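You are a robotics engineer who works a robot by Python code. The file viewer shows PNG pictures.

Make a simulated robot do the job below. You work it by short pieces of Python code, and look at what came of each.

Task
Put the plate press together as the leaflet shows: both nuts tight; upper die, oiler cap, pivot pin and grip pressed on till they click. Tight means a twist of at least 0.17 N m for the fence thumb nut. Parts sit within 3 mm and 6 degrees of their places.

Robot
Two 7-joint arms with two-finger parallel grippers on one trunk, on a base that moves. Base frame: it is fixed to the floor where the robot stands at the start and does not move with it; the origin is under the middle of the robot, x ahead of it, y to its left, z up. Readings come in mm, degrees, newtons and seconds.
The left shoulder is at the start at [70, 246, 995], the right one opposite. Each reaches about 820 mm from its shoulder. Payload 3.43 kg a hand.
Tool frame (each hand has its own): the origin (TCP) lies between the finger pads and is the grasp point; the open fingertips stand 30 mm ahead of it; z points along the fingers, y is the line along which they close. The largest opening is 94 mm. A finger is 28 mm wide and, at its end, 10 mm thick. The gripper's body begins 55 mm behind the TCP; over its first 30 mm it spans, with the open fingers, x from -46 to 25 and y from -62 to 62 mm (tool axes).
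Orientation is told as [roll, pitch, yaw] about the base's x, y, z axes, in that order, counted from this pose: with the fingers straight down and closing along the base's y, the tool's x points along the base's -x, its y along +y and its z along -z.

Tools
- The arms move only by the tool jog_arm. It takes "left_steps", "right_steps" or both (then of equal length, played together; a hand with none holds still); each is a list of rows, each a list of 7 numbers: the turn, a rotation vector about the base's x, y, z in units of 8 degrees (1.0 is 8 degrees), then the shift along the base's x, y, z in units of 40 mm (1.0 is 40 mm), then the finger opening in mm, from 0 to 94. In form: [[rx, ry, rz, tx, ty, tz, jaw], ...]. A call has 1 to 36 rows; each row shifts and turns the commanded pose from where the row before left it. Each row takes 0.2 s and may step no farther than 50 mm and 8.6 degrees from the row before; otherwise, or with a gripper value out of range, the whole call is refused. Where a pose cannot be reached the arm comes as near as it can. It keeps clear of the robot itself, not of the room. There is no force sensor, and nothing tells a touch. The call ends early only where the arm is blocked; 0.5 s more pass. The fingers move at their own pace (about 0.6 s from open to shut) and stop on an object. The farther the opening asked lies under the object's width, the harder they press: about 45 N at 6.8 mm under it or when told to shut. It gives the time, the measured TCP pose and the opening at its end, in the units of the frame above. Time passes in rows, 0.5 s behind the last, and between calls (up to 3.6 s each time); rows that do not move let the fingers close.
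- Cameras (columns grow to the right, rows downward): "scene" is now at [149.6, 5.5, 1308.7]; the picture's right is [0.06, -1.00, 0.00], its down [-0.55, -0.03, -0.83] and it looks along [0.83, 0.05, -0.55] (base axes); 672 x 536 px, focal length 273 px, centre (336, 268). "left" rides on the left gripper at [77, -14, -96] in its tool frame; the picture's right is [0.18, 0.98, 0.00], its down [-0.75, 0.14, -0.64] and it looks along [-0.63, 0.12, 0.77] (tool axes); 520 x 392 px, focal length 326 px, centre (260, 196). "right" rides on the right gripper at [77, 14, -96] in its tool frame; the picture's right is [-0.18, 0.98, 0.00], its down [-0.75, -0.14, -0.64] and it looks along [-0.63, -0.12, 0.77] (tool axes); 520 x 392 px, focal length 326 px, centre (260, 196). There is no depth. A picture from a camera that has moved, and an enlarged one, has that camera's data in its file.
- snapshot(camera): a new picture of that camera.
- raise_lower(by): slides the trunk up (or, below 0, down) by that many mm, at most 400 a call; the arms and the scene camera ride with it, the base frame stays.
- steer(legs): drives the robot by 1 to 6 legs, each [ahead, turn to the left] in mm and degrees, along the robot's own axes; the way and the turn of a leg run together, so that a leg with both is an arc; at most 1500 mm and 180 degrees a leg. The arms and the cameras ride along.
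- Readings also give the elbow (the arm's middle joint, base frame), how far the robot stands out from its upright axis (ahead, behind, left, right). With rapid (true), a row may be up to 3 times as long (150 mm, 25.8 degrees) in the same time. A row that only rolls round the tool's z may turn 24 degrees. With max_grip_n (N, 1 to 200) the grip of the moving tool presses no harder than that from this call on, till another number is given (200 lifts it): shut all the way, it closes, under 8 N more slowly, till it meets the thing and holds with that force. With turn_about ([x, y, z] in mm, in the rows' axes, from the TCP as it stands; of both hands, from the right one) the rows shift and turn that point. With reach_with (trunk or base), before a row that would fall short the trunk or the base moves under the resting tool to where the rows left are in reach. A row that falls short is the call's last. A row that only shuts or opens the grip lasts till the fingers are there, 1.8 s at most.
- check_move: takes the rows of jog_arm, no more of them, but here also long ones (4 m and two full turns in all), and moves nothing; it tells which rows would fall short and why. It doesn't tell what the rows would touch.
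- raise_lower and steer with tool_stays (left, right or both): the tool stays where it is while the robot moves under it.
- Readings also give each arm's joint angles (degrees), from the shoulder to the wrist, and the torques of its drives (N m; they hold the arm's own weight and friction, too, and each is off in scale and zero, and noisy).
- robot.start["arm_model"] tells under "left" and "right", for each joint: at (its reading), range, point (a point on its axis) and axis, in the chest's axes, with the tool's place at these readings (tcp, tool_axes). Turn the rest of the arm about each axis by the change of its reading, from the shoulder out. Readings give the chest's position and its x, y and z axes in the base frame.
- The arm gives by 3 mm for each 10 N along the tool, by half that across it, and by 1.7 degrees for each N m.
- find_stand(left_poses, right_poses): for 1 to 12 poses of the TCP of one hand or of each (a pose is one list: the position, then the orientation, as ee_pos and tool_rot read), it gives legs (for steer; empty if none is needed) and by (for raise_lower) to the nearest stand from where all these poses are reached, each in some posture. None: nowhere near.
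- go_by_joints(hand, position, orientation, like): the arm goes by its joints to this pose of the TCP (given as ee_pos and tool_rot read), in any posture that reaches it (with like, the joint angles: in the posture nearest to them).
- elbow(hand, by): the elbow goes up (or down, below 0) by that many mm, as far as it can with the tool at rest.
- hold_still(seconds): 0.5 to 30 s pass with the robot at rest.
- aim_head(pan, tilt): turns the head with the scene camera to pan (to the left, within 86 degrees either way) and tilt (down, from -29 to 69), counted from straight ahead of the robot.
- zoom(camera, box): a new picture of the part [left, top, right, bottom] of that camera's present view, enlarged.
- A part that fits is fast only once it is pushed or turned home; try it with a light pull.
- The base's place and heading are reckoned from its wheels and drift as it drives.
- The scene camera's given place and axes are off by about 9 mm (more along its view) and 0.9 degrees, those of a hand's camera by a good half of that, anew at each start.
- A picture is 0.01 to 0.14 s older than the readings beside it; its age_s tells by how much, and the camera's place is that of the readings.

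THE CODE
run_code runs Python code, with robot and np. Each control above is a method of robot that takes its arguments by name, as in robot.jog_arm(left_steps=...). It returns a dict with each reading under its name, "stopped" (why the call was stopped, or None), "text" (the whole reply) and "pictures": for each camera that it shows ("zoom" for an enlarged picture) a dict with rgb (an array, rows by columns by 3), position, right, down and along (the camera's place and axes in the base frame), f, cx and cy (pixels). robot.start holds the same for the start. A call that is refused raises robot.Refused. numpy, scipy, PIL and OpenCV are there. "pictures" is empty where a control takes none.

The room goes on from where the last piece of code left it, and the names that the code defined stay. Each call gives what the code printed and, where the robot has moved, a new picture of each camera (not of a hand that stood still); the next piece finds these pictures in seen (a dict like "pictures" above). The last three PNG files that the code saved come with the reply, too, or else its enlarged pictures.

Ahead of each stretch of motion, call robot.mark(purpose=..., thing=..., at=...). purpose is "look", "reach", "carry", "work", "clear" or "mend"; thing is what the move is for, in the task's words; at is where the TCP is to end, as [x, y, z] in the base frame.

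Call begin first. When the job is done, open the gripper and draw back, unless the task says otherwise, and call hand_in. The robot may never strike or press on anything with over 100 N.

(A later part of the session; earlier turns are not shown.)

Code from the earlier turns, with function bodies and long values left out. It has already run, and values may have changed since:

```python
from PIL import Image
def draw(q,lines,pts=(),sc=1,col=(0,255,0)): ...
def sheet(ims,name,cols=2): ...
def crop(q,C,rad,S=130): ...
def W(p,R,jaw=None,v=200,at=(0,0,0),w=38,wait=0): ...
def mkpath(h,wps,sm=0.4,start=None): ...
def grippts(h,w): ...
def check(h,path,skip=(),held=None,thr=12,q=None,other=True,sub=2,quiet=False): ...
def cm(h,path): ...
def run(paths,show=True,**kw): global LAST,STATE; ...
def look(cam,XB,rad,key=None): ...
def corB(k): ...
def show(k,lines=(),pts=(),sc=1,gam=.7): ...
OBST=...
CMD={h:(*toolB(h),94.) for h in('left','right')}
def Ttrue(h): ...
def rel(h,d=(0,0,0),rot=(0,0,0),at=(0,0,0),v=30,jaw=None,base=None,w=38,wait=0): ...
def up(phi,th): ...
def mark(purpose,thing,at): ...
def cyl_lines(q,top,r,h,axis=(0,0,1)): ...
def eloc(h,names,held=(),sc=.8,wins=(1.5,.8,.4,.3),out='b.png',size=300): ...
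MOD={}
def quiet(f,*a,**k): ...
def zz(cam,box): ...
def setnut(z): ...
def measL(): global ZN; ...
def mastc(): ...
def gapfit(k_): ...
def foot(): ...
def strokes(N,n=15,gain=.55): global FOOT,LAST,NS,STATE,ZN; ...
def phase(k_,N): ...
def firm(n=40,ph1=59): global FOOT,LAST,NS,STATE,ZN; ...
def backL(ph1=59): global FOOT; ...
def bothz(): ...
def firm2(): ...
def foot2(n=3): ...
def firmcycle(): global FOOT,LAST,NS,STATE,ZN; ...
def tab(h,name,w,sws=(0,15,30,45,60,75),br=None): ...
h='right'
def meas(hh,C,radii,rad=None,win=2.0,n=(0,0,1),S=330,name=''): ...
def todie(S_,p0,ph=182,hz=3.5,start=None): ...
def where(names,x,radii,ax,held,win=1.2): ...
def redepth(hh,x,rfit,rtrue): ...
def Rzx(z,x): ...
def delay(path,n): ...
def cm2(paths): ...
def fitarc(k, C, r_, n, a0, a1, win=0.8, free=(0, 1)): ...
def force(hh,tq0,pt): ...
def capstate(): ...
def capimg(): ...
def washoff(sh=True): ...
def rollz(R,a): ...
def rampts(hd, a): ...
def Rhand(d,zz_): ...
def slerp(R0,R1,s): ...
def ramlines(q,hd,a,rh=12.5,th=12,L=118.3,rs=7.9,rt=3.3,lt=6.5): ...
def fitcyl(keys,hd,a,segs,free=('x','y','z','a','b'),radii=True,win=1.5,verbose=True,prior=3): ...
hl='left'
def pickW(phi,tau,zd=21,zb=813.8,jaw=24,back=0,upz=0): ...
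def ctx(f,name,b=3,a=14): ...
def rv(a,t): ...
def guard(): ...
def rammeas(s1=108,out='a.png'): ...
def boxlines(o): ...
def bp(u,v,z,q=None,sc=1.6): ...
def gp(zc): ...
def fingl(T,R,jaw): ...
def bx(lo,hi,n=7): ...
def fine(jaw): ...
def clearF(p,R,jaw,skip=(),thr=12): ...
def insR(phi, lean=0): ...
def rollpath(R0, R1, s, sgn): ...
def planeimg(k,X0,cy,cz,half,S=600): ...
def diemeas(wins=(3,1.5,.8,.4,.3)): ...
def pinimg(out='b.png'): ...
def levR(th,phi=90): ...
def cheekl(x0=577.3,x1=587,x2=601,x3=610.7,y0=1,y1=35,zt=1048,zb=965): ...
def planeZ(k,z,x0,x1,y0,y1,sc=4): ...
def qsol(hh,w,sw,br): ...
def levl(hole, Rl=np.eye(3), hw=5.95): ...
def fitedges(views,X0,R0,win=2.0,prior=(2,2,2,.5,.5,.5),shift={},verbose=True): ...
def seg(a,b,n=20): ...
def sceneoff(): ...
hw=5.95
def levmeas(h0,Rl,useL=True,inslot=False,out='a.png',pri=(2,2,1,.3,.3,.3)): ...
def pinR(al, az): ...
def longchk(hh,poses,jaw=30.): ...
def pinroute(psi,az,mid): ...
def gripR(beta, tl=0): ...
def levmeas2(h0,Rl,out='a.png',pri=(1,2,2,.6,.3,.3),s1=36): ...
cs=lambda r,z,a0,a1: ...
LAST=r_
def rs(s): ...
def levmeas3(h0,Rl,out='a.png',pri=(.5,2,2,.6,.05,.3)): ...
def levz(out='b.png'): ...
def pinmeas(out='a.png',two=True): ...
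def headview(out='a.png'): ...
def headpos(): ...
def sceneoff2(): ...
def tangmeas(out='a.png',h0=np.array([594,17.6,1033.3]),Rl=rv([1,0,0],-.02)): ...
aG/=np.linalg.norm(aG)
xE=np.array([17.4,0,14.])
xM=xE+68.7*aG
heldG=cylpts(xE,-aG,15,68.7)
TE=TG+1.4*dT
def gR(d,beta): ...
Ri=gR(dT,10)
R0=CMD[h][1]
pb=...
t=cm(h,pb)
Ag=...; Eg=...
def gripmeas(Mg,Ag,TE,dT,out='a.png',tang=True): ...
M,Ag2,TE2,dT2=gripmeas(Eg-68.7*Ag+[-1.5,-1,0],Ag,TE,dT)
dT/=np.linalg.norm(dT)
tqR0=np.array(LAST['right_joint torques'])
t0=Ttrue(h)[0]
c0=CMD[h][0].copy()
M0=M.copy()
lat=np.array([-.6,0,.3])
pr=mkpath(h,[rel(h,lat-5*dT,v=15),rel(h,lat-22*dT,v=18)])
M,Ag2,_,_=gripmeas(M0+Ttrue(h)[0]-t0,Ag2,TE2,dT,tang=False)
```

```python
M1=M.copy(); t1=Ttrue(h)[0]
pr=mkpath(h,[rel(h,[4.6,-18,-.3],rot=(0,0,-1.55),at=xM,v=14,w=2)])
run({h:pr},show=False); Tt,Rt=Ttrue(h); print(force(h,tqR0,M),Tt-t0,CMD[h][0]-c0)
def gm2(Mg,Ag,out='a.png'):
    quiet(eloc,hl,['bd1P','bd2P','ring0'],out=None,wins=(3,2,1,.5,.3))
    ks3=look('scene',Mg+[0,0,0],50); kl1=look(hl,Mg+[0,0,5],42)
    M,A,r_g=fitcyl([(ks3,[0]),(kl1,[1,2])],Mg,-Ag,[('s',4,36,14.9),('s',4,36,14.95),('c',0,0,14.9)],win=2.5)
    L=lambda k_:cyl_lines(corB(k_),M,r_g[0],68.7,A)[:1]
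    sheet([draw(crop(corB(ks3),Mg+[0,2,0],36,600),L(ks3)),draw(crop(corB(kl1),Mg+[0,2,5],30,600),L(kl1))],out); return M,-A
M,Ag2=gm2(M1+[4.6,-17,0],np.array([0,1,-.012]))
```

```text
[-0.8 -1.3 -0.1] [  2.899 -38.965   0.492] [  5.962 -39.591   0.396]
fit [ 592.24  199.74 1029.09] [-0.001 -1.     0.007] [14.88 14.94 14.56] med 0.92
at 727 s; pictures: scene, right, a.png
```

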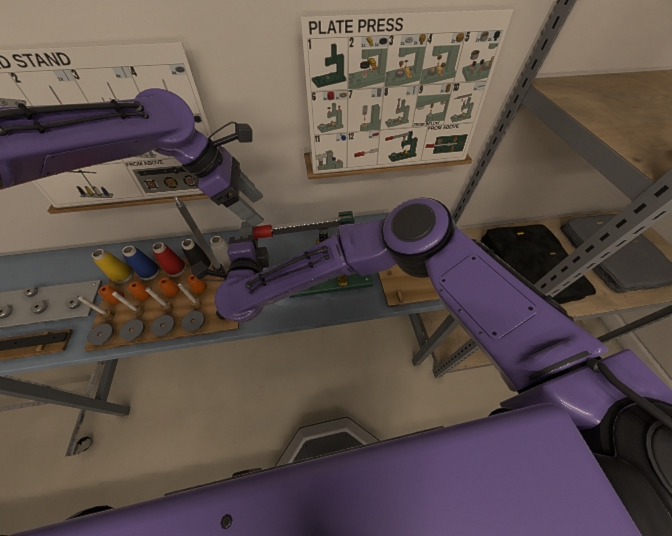

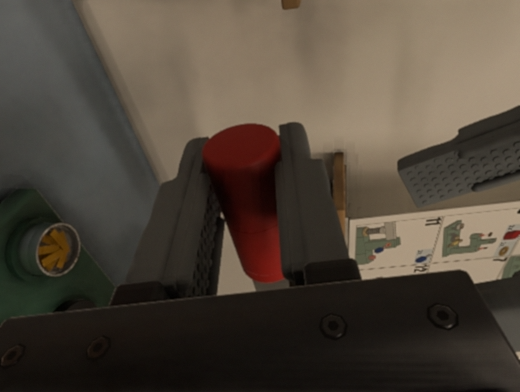

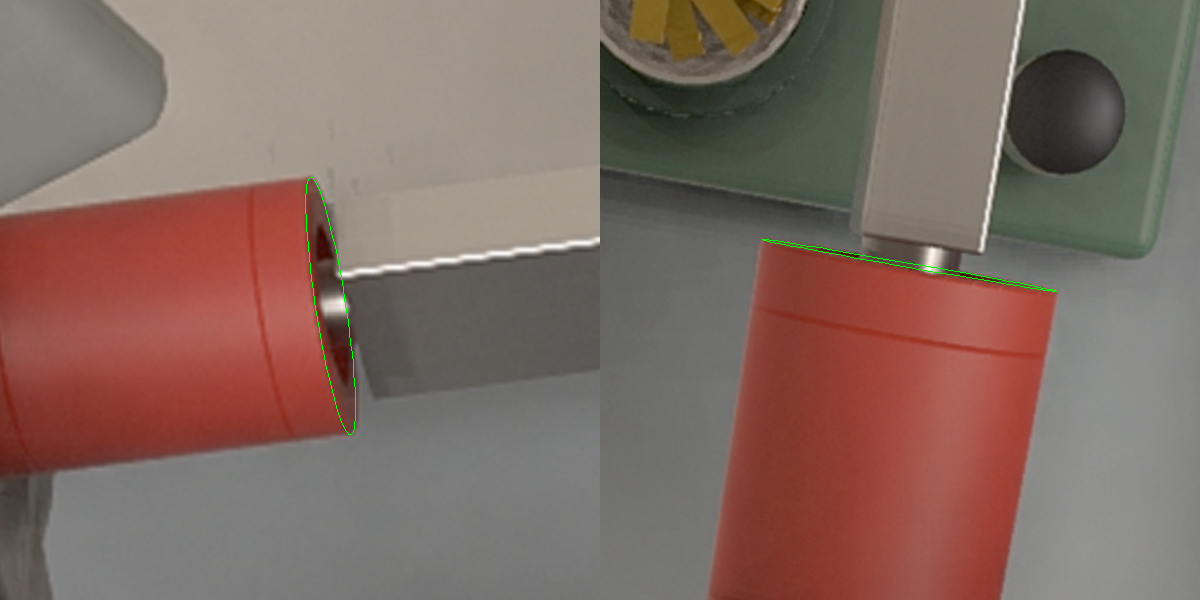

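```python
tqR1=np.array(LAST['right_joint torques']); t2=Ttrue(h)[0]; c2=CMD[h][0].copy()
for i_,st_ in enumerate((6.5,3,3,3,3)):
    run({h:mkpath(h,[rel(h,[1.1 if i_==0 else 0,-st_,st_*.015],v=9)])},show=False)
    F=force(h,tqR1,M); print(F,Ttrue(h)[0]-t2,CMD[h][0]-c2,LAST['stopped'])
    if F[1]<-24 or LAST['stopped']: break
M2,Ag2=gm2(M+[1,-2.5,0],np.array([0,1,-.012]))
```

```text
[-0.2 -9.2  1.2] [ 0.921 -1.073  0.293] [ 1.1   -6.5    0.098] None
[  1.9 -13.4   0.7] [ 0.003 -2.121  0.237] [ 1.1   -9.5    0.143] None
[  1.6 -18.8   1.4] [-0.048 -2.719  0.917] [  1.1   -12.5     0.188] None
[  1.4 -23.1   2.6] [-0.267 -2.781  1.066] [  1.1   -15.5     0.233] None
[  2.2 -27.2   2.5] [-1.06  -2.817  2.561] [  1.1   -18.5     0.278] None
fit [ 592.58  199.62 1028.42] [ 0.023 -1.     0.006] [14.88 15.03 14.99] med 0.66
at 733 s; pictures: scene, right, left, a.png
```

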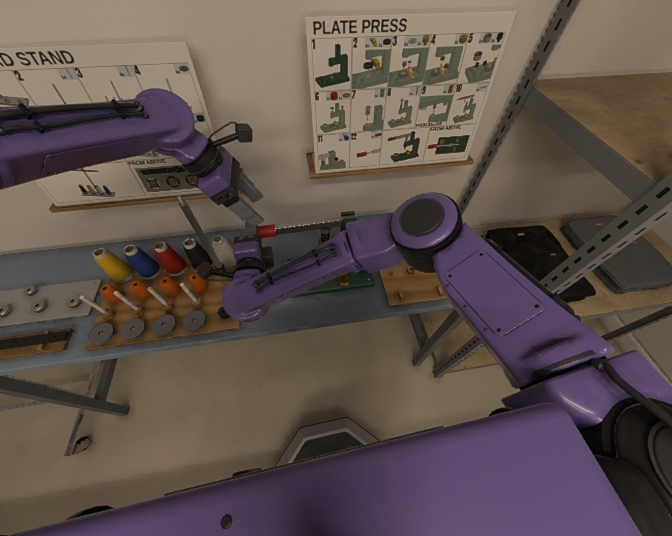

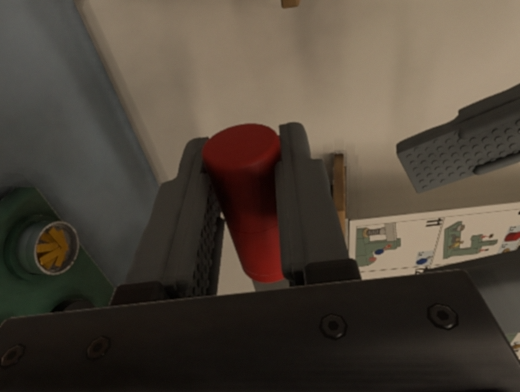

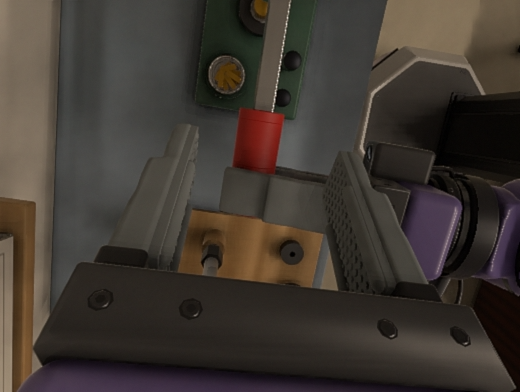

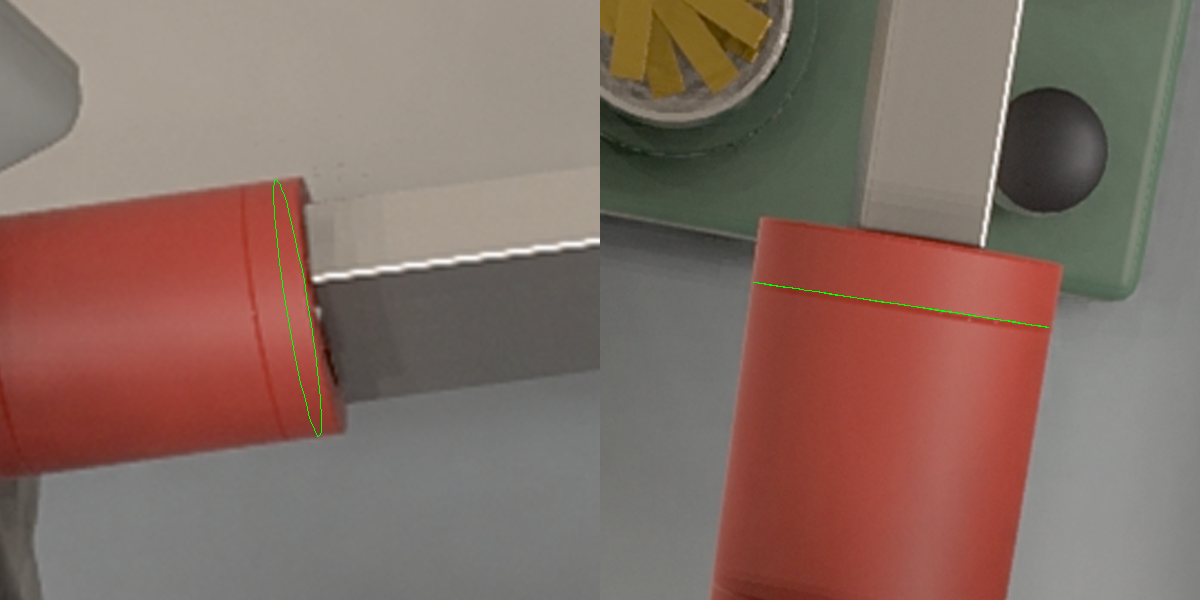

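```python
run({h:mkpath(h,[rel(h,[0,16.5,-.25],v=11)])},show=False)
F=force(h,tqR1,M); print('eased',F,Ttrue(h)[0]-t2,CMD[h][0]-c2,LAST['stopped'])
def gapview(name):
    quiet(eloc,hl,['bd1P','bd2P','ring0'],out=None,wins=(3,2,1,.5,.3)); X=np.array([593.5,197,1035.]); kl1=look(hl,X,26); ks3=look('scene',X,30)
    return [draw(crop(corB(kl1),X,22,480),[]),draw(crop(corB(ks3),X,26,480),[])]
ia=gapview('a')
st_=float(np.clip((-F[1]+5.5)/1.5,1,7)); print(st_)
run({h:mkpath(h,[rel(h,[0,st_,0],v=7)])},show=False)
F=force(h,tqR1,M); print('pull',F,Ttrue(h)[0]-t2,CMD[h][0]-c2,LAST['stopped'])
ib=gapview('b'); sheet(ia+ib,'a.png')
```

```text
eased [-1.4 -1.9  0.6] [ 2.408 -1.778  0.518] [ 1.1   -2.     0.028] None
4.933333333333334
pull [0.3 7.  0.7] [ 4.657 -0.779  1.243] [1.1   2.933 0.028] None
at 737 s; pictures: scene, right, left, a.png
```

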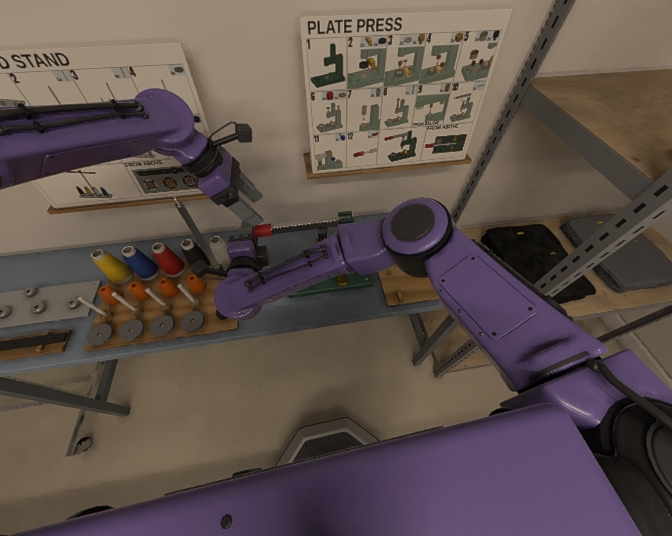

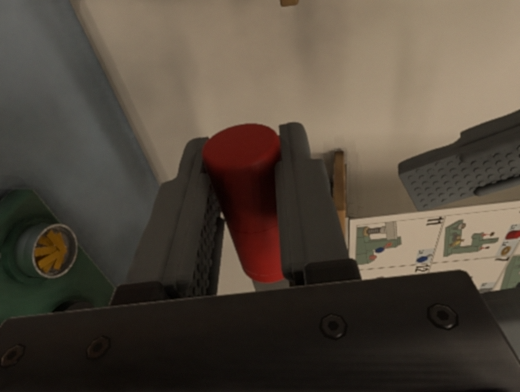

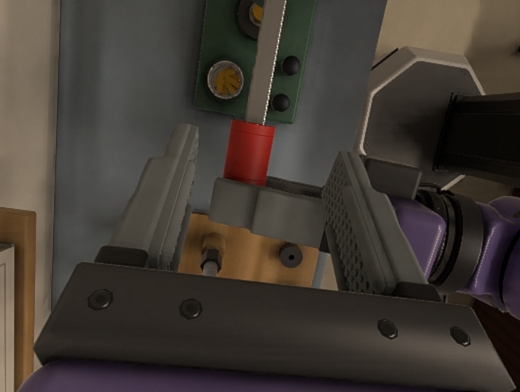

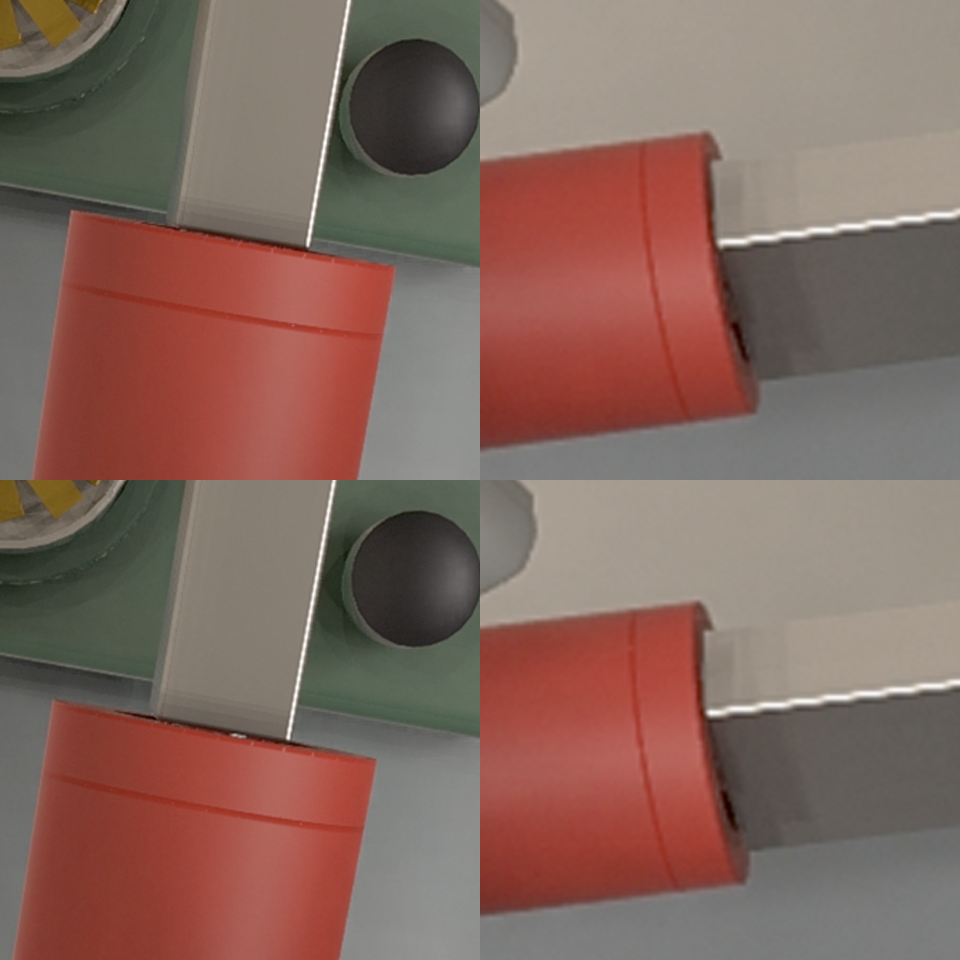

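```python
run({h:mkpath(h,[rel(h,[-.3,-4.6,-.4],v=8)])},show=False)
F=force(h,tqR1,M); print('relaxed',F,Ttrue(h)[0]-t2)
def levfin(out='a.png',yaw=0.):
    h0=np.array([594,17.75,1032.9]);Rl=rv([0,0,1],yaw)@rv([1,0,0],-.018)
    so=quiet(sceneoff2); quiet(eloc,hl,['bd1P','bd2P','ring0'],out=None,wins=(3,2,1,.5,.3))
    ks2=look('scene',h0+[0,60,0],70); ks3=look('scene',h0+[0,170,0],55); kl1=look(hl,h0+[0,140,5],62)
    vs=[(ks3,[seg([-hw,120,-11],[-hw,172,-11])]),(kl1,[seg([-hw,95,11],[-hw,175,11],40)])]
    hole2,Rl2=fitedges(vs,h0,Rl,shift={ks2:so,ks3:so},prior=(.3,.1,.2,1,.1,1),win=3.); e=hole2+Rl2@np.array([0,179.5,0]); print('dir',Rl2[:,1].round(4),'shoulder',e)
    sheet([draw(crop(corB(ks3),h0+[0,160,0],50,520),levl(hole2+so,Rl2)[:2]),draw(crop(corB(kl1),h0+[0,140,0],55,520),levl(hole2,Rl2)[:2])],out); return hole2,Rl2,e
hole5,Rl5,e5=levfin()
```

```text
relaxed [ 0.7 -2.4 -0.4] [ 2.107 -1.03   0.593]
fit [ 595.73   17.75 1032.78] d [ 1.73 -0.   -0.12 -0.77  0.01 -0.3 ] [0.03, -0.02]
dir [ 0.005  1.    -0.032] shoulder [ 596.66   197.158 1027.127]
at 739 s; pictures: scene, a.png
```

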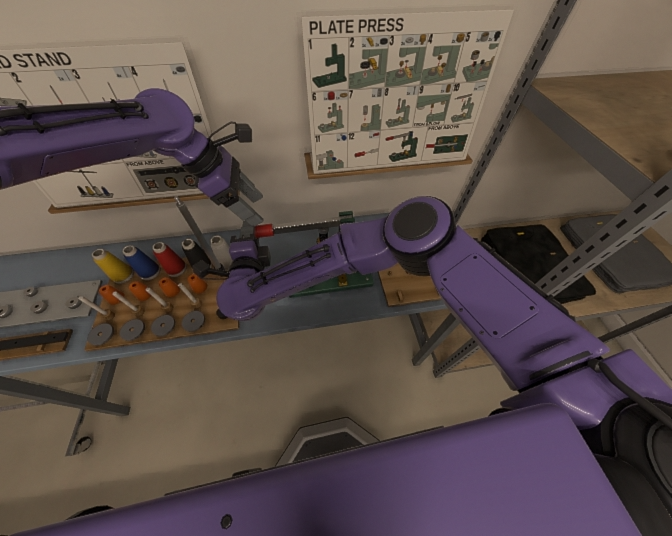

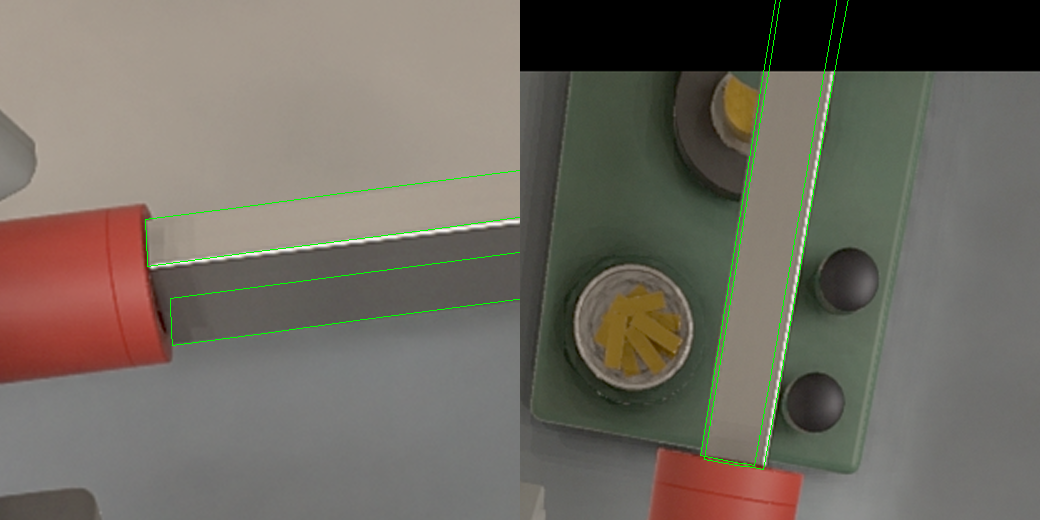

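```python
OBST['gripP']=('b',[579,197,1011],[611,267,1045])
p0,R0,_=CMD[h]; p1=p0+[-1.0,0,0]
endR=W([440,-130,1020],rollz(up(185,75),-60),50,v=220)
pa=[(p0,R0,0.),(p1,R0,0.),(p1,R0,52.),(p1,R0,52.)]+mkpath(h,[W(p1-55*R0[:,2],R0,52,v=90),W([470,120,1040],slerp(R0,endR['R'],.4),52,v=220),endR],start=(p1,R0,52.))[1:]
q,w=check(h,pa,thr=20,skip=('gripP',)); q_,w_=check(h,pa[7:],thr=25)
pL,RLc,_=CMD[hl]; pl=delay(mkpath(hl,[W(pL+[-95,45,35],RLc,64,v=120)]),7); q_,w_=check(hl,pl,thr=40,other=False)
t=cm2({h:pa,hl:pl})
GRp=np.vstack(list(grippts(h,52).values()));GLp=np.vstack(list(grippts(hl,64).values()))
print([round(float(np.linalg.norm((GRp@pa[i][1].T+pa[i][0])[:,None]-(GLp@pl[min(i,len(pl)-1)][1].T+pl[min(i,len(pl)-1)][0])[None],axis=2).min())) for i in range(len(pa))])
```

```text
right 18 rows; ik err 0.2 q [135.  70.  -5. 143. -60.  79.  46.] elbow [ 178. -376. 1300.] | close: [((7.7, 1), ('fing', 'tangP')), ((7.9, 1), ('tip', 'tangP')), ((15.3, 7), ('hand', 'otherhand'))]
right 11 rows; ik err 0.3 q [135.  71.  -5. 143. -60.  78.  45.] elbow [ 175. -378. 1298.] | close: [((19.8, 1), ('hand', 'otherhand'))]
left 14 rows; ik err 0.1 q [142.  34.  37. 101.  -8. -64. 132.] elbow [ 231.  538. 1434.] | close: []
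18 every row is in reach

Python died in this piece (out of memory, or a crash in a library). The names are as they were before it; the robot is as its last call left it.
at 739 s; pictures: scene
```

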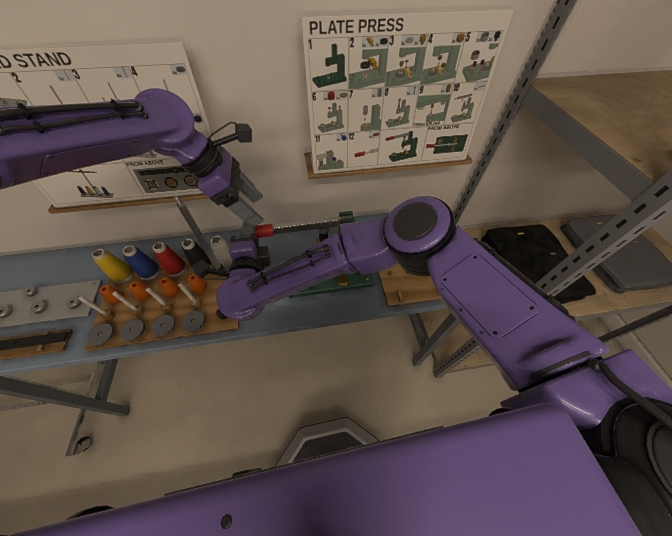

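```python
from scipy.spatial import cKDTree
OBST['gripP']=('b',[579,197,1011],[611,267,1045])
p0,R0,_=CMD[h]; p1=p0+[-1.0,0,0]; print(p0,CMD[h][2],CMD[hl][0],LAST['time'])
endR=W([465,-110,965],rollz(up(190,80),-70),52,v=220)
pa=[(p0,R0,0.),(p1,R0,0.),(p1,R0,52.),(p1,R0,52.)]+mkpath(h,[W(p1+[-58,0,4],R0,52,v=90),W([480,120,1010],slerp(R0,endR['R'],.4),52,v=220),endR],start=(p1,R0,52.))[1:]
q,w=check(h,pa,thr=25,skip=('gripP','tangP'),other=False)
pL,RLc,_=CMD[hl]; pl=mkpath(hl,[W(pL+[-10,15,45],RLc,64,v=70),W(pL+[-110,50,60],RLc,64,v=90)]); q_,w_=check(hl,pl,thr=40,other=False)
t=cm2({h:pa,hl:pl})
GRp=np.vstack(list(grippts(h,52).values()))[::3];GLp=np.vstack(list(grippts(hl,64).values()))[::3]
dist=[]
for i in range(len(pa)):
    b_=pl[min(i,len(pl)-1)]; dist.append(round(float(cKDTree(GLp@b_[1].T+b_[0]).query(GRp@pa[i][1].T+pa[i][0])[0].min())))
print(dist)
```

```text
[ 579.107  250.437 1031.685] 0.0 [ 593.74   230.914 1126.213] 738.9
right 17 rows; ik err 0.1 q [109.  45.   8. 129. -70.  99.  48.] elbow [ 294. -299. 1295.] | close: []
left 12 rows; ik err 0.2 q [146.  36.  37. 104.  -7. -67. 135.] elbow [ 213.  547. 1442.] | close: []
17 every row is in reach
[20, 21, 25, 33, 45, 54, 57, 59, 67, 93, 110, 136, 171, 210, 247, 290, 324, 336]
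at 739 s; pictures: scene
```

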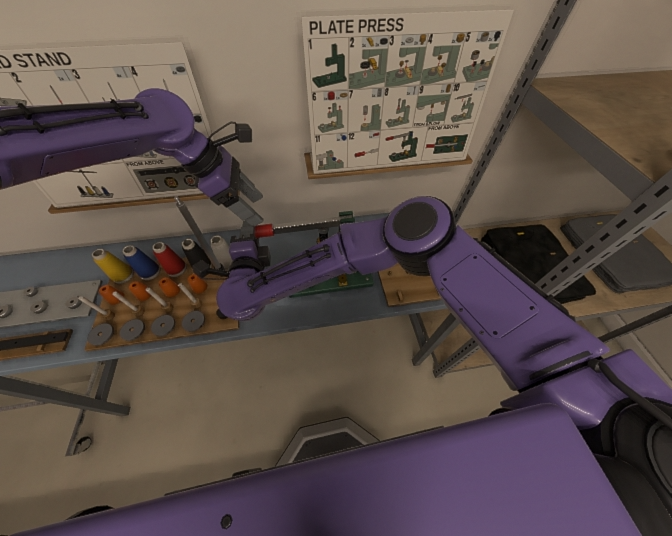

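```python
tr=cKDTree(GLp@RLc.T+pL); dist=[round(float(tr.query(GRp@a.T+b)[0].min())) for b,a,_ in pa]; print(dist)
if min(dist)>=12:
    mark('clear','grip',endR['p'])
    run({h:pa})
    so=quiet(sceneoff2); quiet(eloc,hl,['bd1P','bd2P','ring0'],out=None,wins=(3,2,1,.5,.3))
    ks3=look('scene',np.array([594,225,1030.]),55); kl1=look(hl,np.array([594,228,1030.]),52)
    M,A,r_g=fitcyl([(ks3,[0]),(kl1,[0])],np.array([595,197.3,1029.]),np.array([0,-1,.018]),[('s',4,64,14.95)],win=3.)
    print('mouth',M,'end',M-68.7*A)
    kA=look('scene',np.array([594,90,940.]),175); show(kA,sc=1.7,gam=.7).save('a.png')
    L=lambda k_:cyl_lines(corB(k_),M,r_g[0],68.7,A)
    sheet([draw(crop(corB(ks3),M+[0,25,0],50,520),L(ks3)),draw(crop(corB(kl1),M+[0,25,0],50,520),L(kl1))],'b.png')
```

```text
[20, 20, 20, 20, 21, 22, 23, 23, 33, 55, 89, 127, 167, 209, 245, 282, 312, 323]
t 743.7 chest z 1252.0
right cmd [ 465. -110.  965.] [ 35.5 -78.9  67.7] err cam [ 0.8 -1.8  0.3] ee [ 1.1 -2.9 -0.2] [-0.5  0.3 -0. ] grip 52.1 q [110, 47, 9, 129, -69, 97, 47] elbow [ 285. -308. 1294.]
fit [ 594.25  197.24 1029.39] [-0.003 -1.     0.016] [14.92] med 0.69
mouth [ 594.253  197.237 1029.389] end [ 594.432  265.928 1028.309]
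at 744 s; pictures: scene, right, a.png, b.png
```

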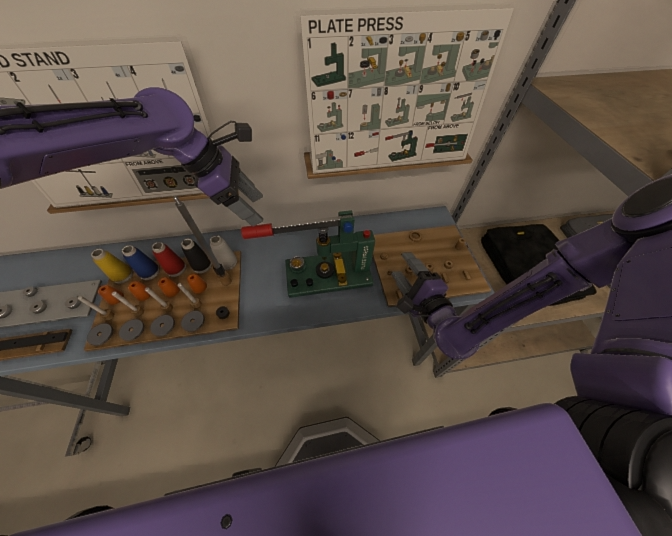

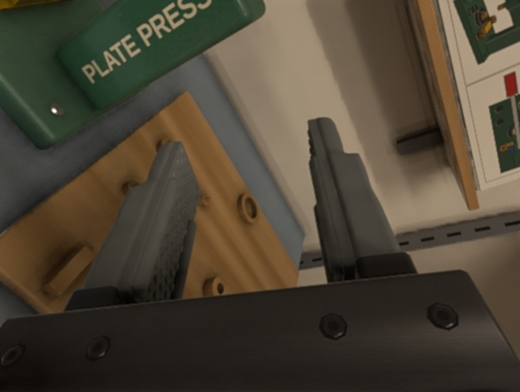

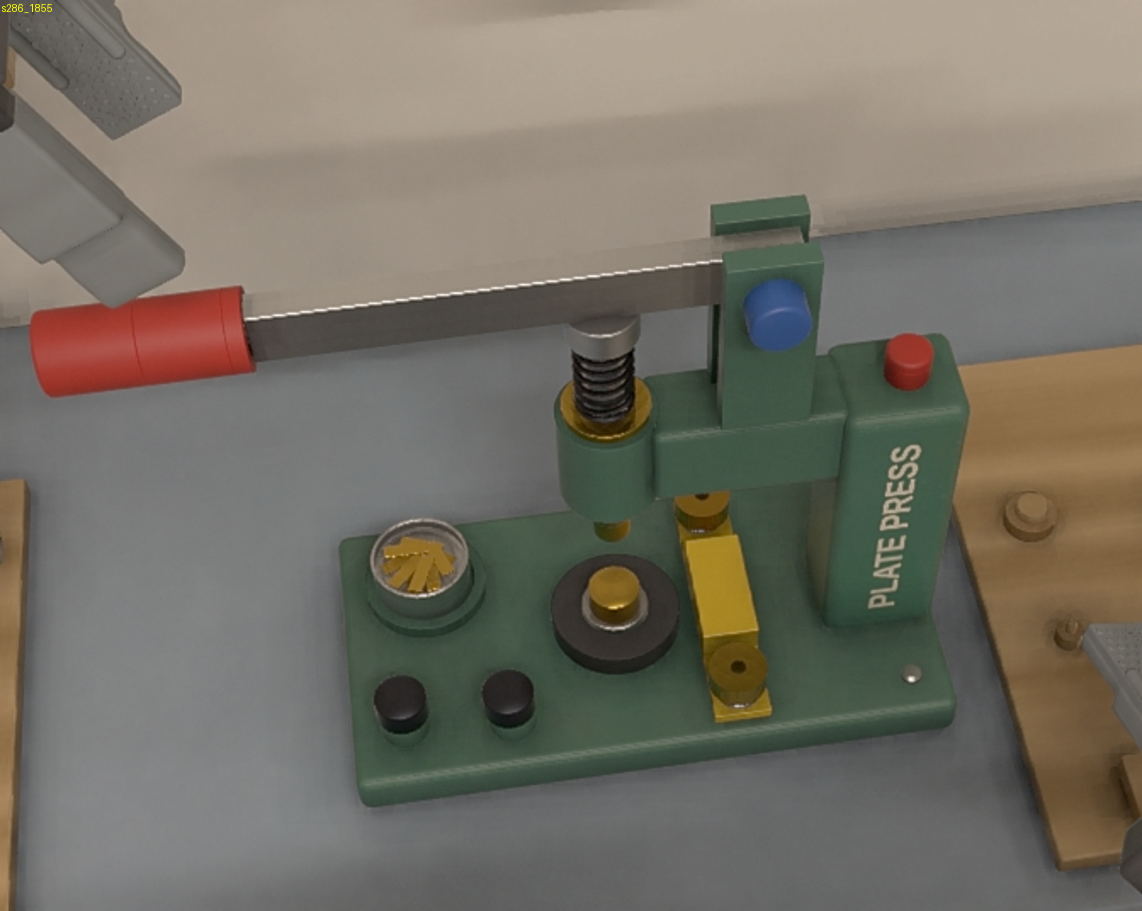

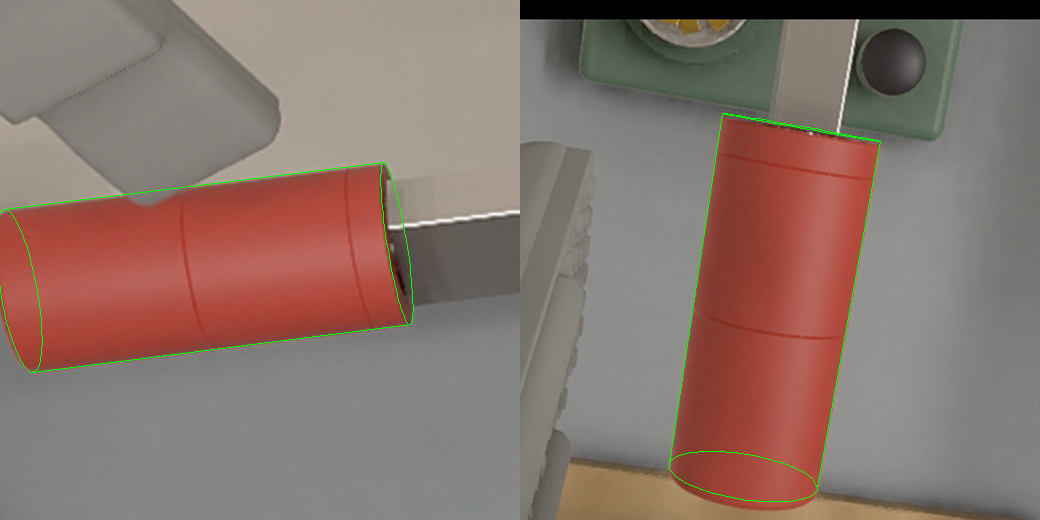

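```python
X=np.array([594,197,1035.]); kl1=look(hl,X,14); ks3=look('scene',X,20)
ims=[draw(crop(corB(kl1),X,14,420),[]),draw(crop(corB(ks3),X,20,420),[])]
for C,r_0 in (([570,18,1033],26),([594,-40,972],20),([594,75.5,900],26),([548,29.6,838],22)):
    k_=look('scene',np.array(C,float),r_0); ims.append(draw(crop(corB(k_),np.array(C,float),r_0,420),[]))
sheet(ims,'a.png',3)
Xh,_=headpos()
Cc,_,_,_=meas('scene',MOD['capP'][1],[8.9],rad=16,win=1.5,name='cap')
Image.fromarray(zz('scene',[303,10,515,172])).resize((1100,877),Image.BICUBIC).save('b.png')
```

```text
Traceback (most recent call last):
  File "code336", line 4, in headpos
    X,_=fitedges([(k_,[arc_(-.5,30,150),seg([-11,10.8,-1.5],[-3,10.8,-1.5]),seg([-11,-10.8,1.5],[-3,-10.8,1.5])])],np.array([576.8,17.75,1032.6]),np.eye(3),shift={k_:so},win=1.5,prior=(2,2,.001,1e-4,1e-4,1e-4)); return X,k_
        ~~~~~~~~^^^^^^^^^^^^^^^^^^^^^^^^^^^^^^^^^^^^^^^^^^^^^^^^^^^^^^^^^^^^^^^^^^^^^^^^^^^^^^^^^^^^^^^^^^^^^^^^^^^^^^^^^^^^^^^^^^^^^^^^^^^^^^^^^^^^^^^^^^^^^^^^^^^^^^^^^^^^^^^^^^^^^^^^^^^^^^^^^^^^^^^^^^^^^^^^^^
  File "code298", line 17, in fitedges
    x=least_squares(res,x,loss='soft_l1').x
      ~~~~~~~~~~~~~^^^^^^^^^^^^^^^^^^^^^^
  File "code298", line 15, in res
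    X,Rm=pose(x);L=[((((proj(qs[k_],c_@Rm.T+X+sh)-e)*n2).sum(1)/pm))[o] for k_,c_,sh,e,n2,pm,o in obs]
                        ~~~~^^^^^^^^^^^^^^^^^^^^^
  File "code6", line 15, in proj
    def proj(p,X):
    
<run_path>.BrokenOff: this piece has run for an hour
at 744 s; pictures: a.png
```

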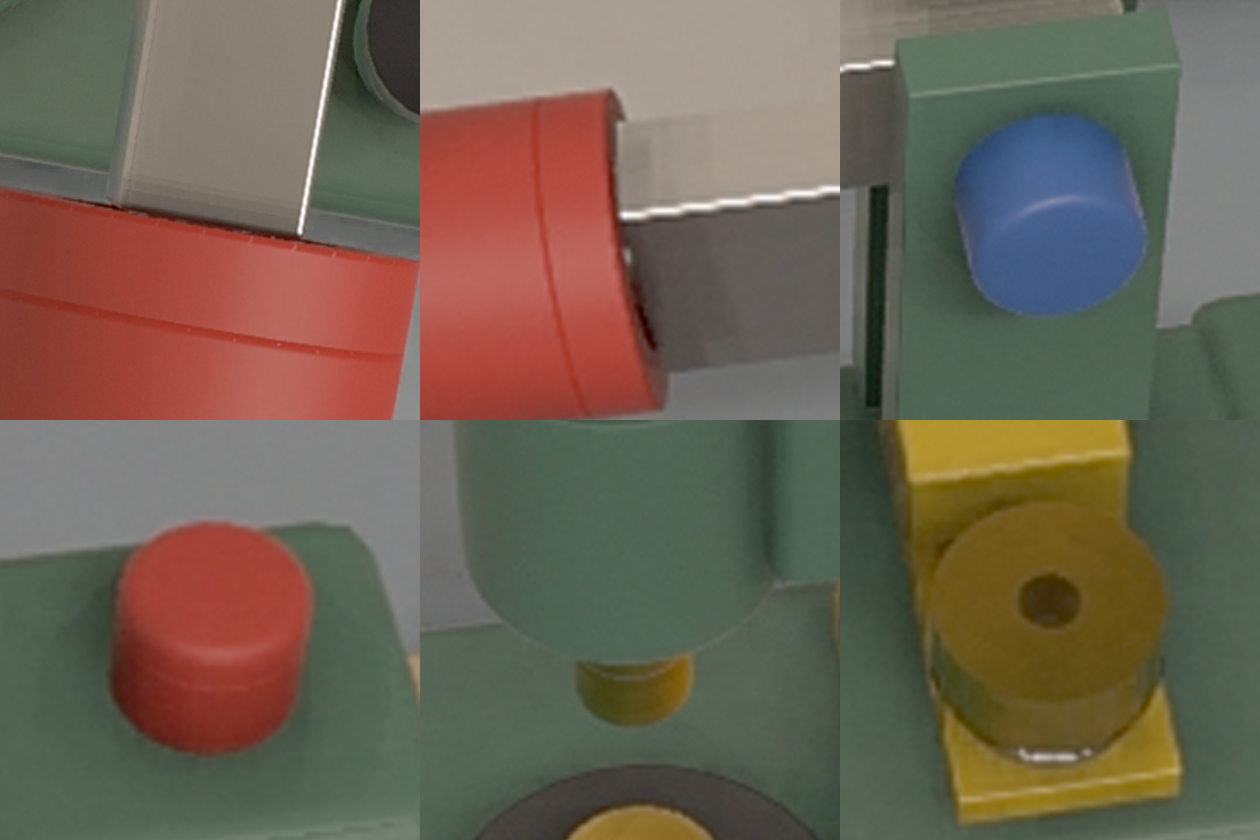

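```python
pL,RLc,_=CMD[hl]; pl=mkpath(hl,[W(pL+[-110,45,55],RLc,64,v=120)])
mark('clear','lever',pl[-1][0])
run({hl:pl})
print(LAST['left_grip_width'], LAST['right_grip_width'], LAST['stopped'])
Image.fromarray(zz('scene',[235,195,395,310])).save('a.png')
```

```text
t 745.8 chest z 1250.5
left cmd [ 483.7  275.9 1181.2] [270.  -26.6  -0.5] err cam [-0.9 -2.4  0.7] ee [-0.5 -2.8 -1.2] [-0.1  0.2  0. ] grip 63.9 q [146, 35, 36, 104, -6, -66, 134] elbow [ 216.  538. 1446.]
63.9 52.1 None
at 746 s; pictures: scene, left, a.png
```

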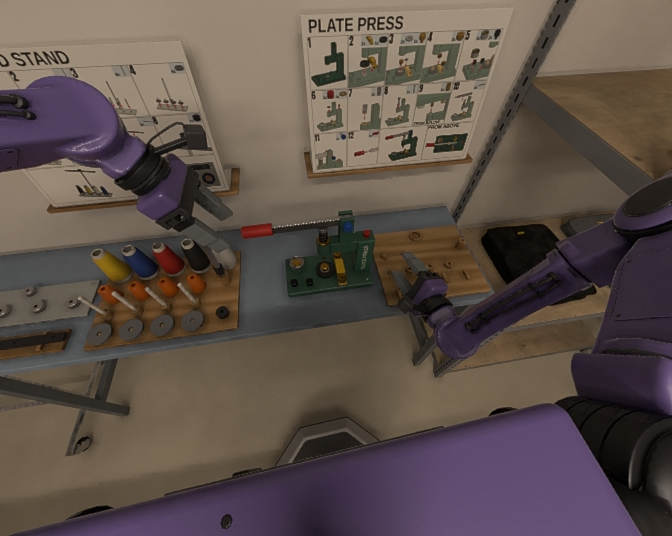

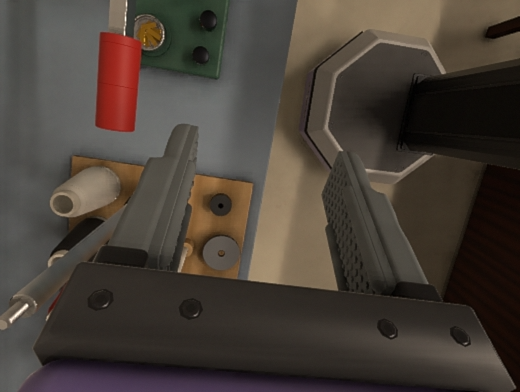

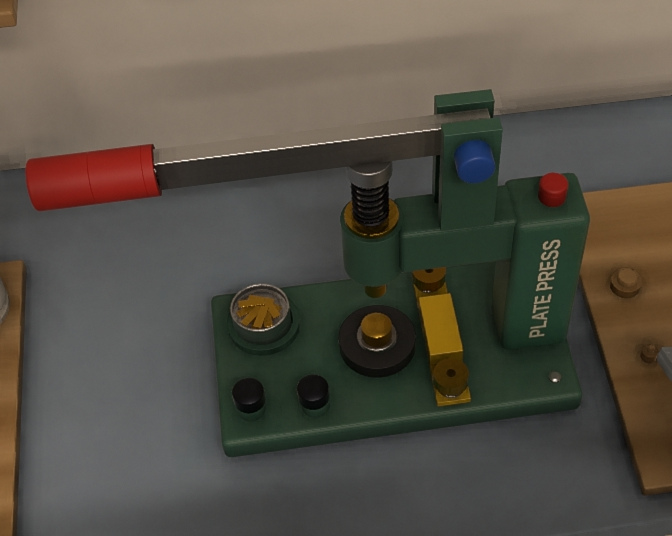

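Request:
hand_in()

```text
Handed in.
```

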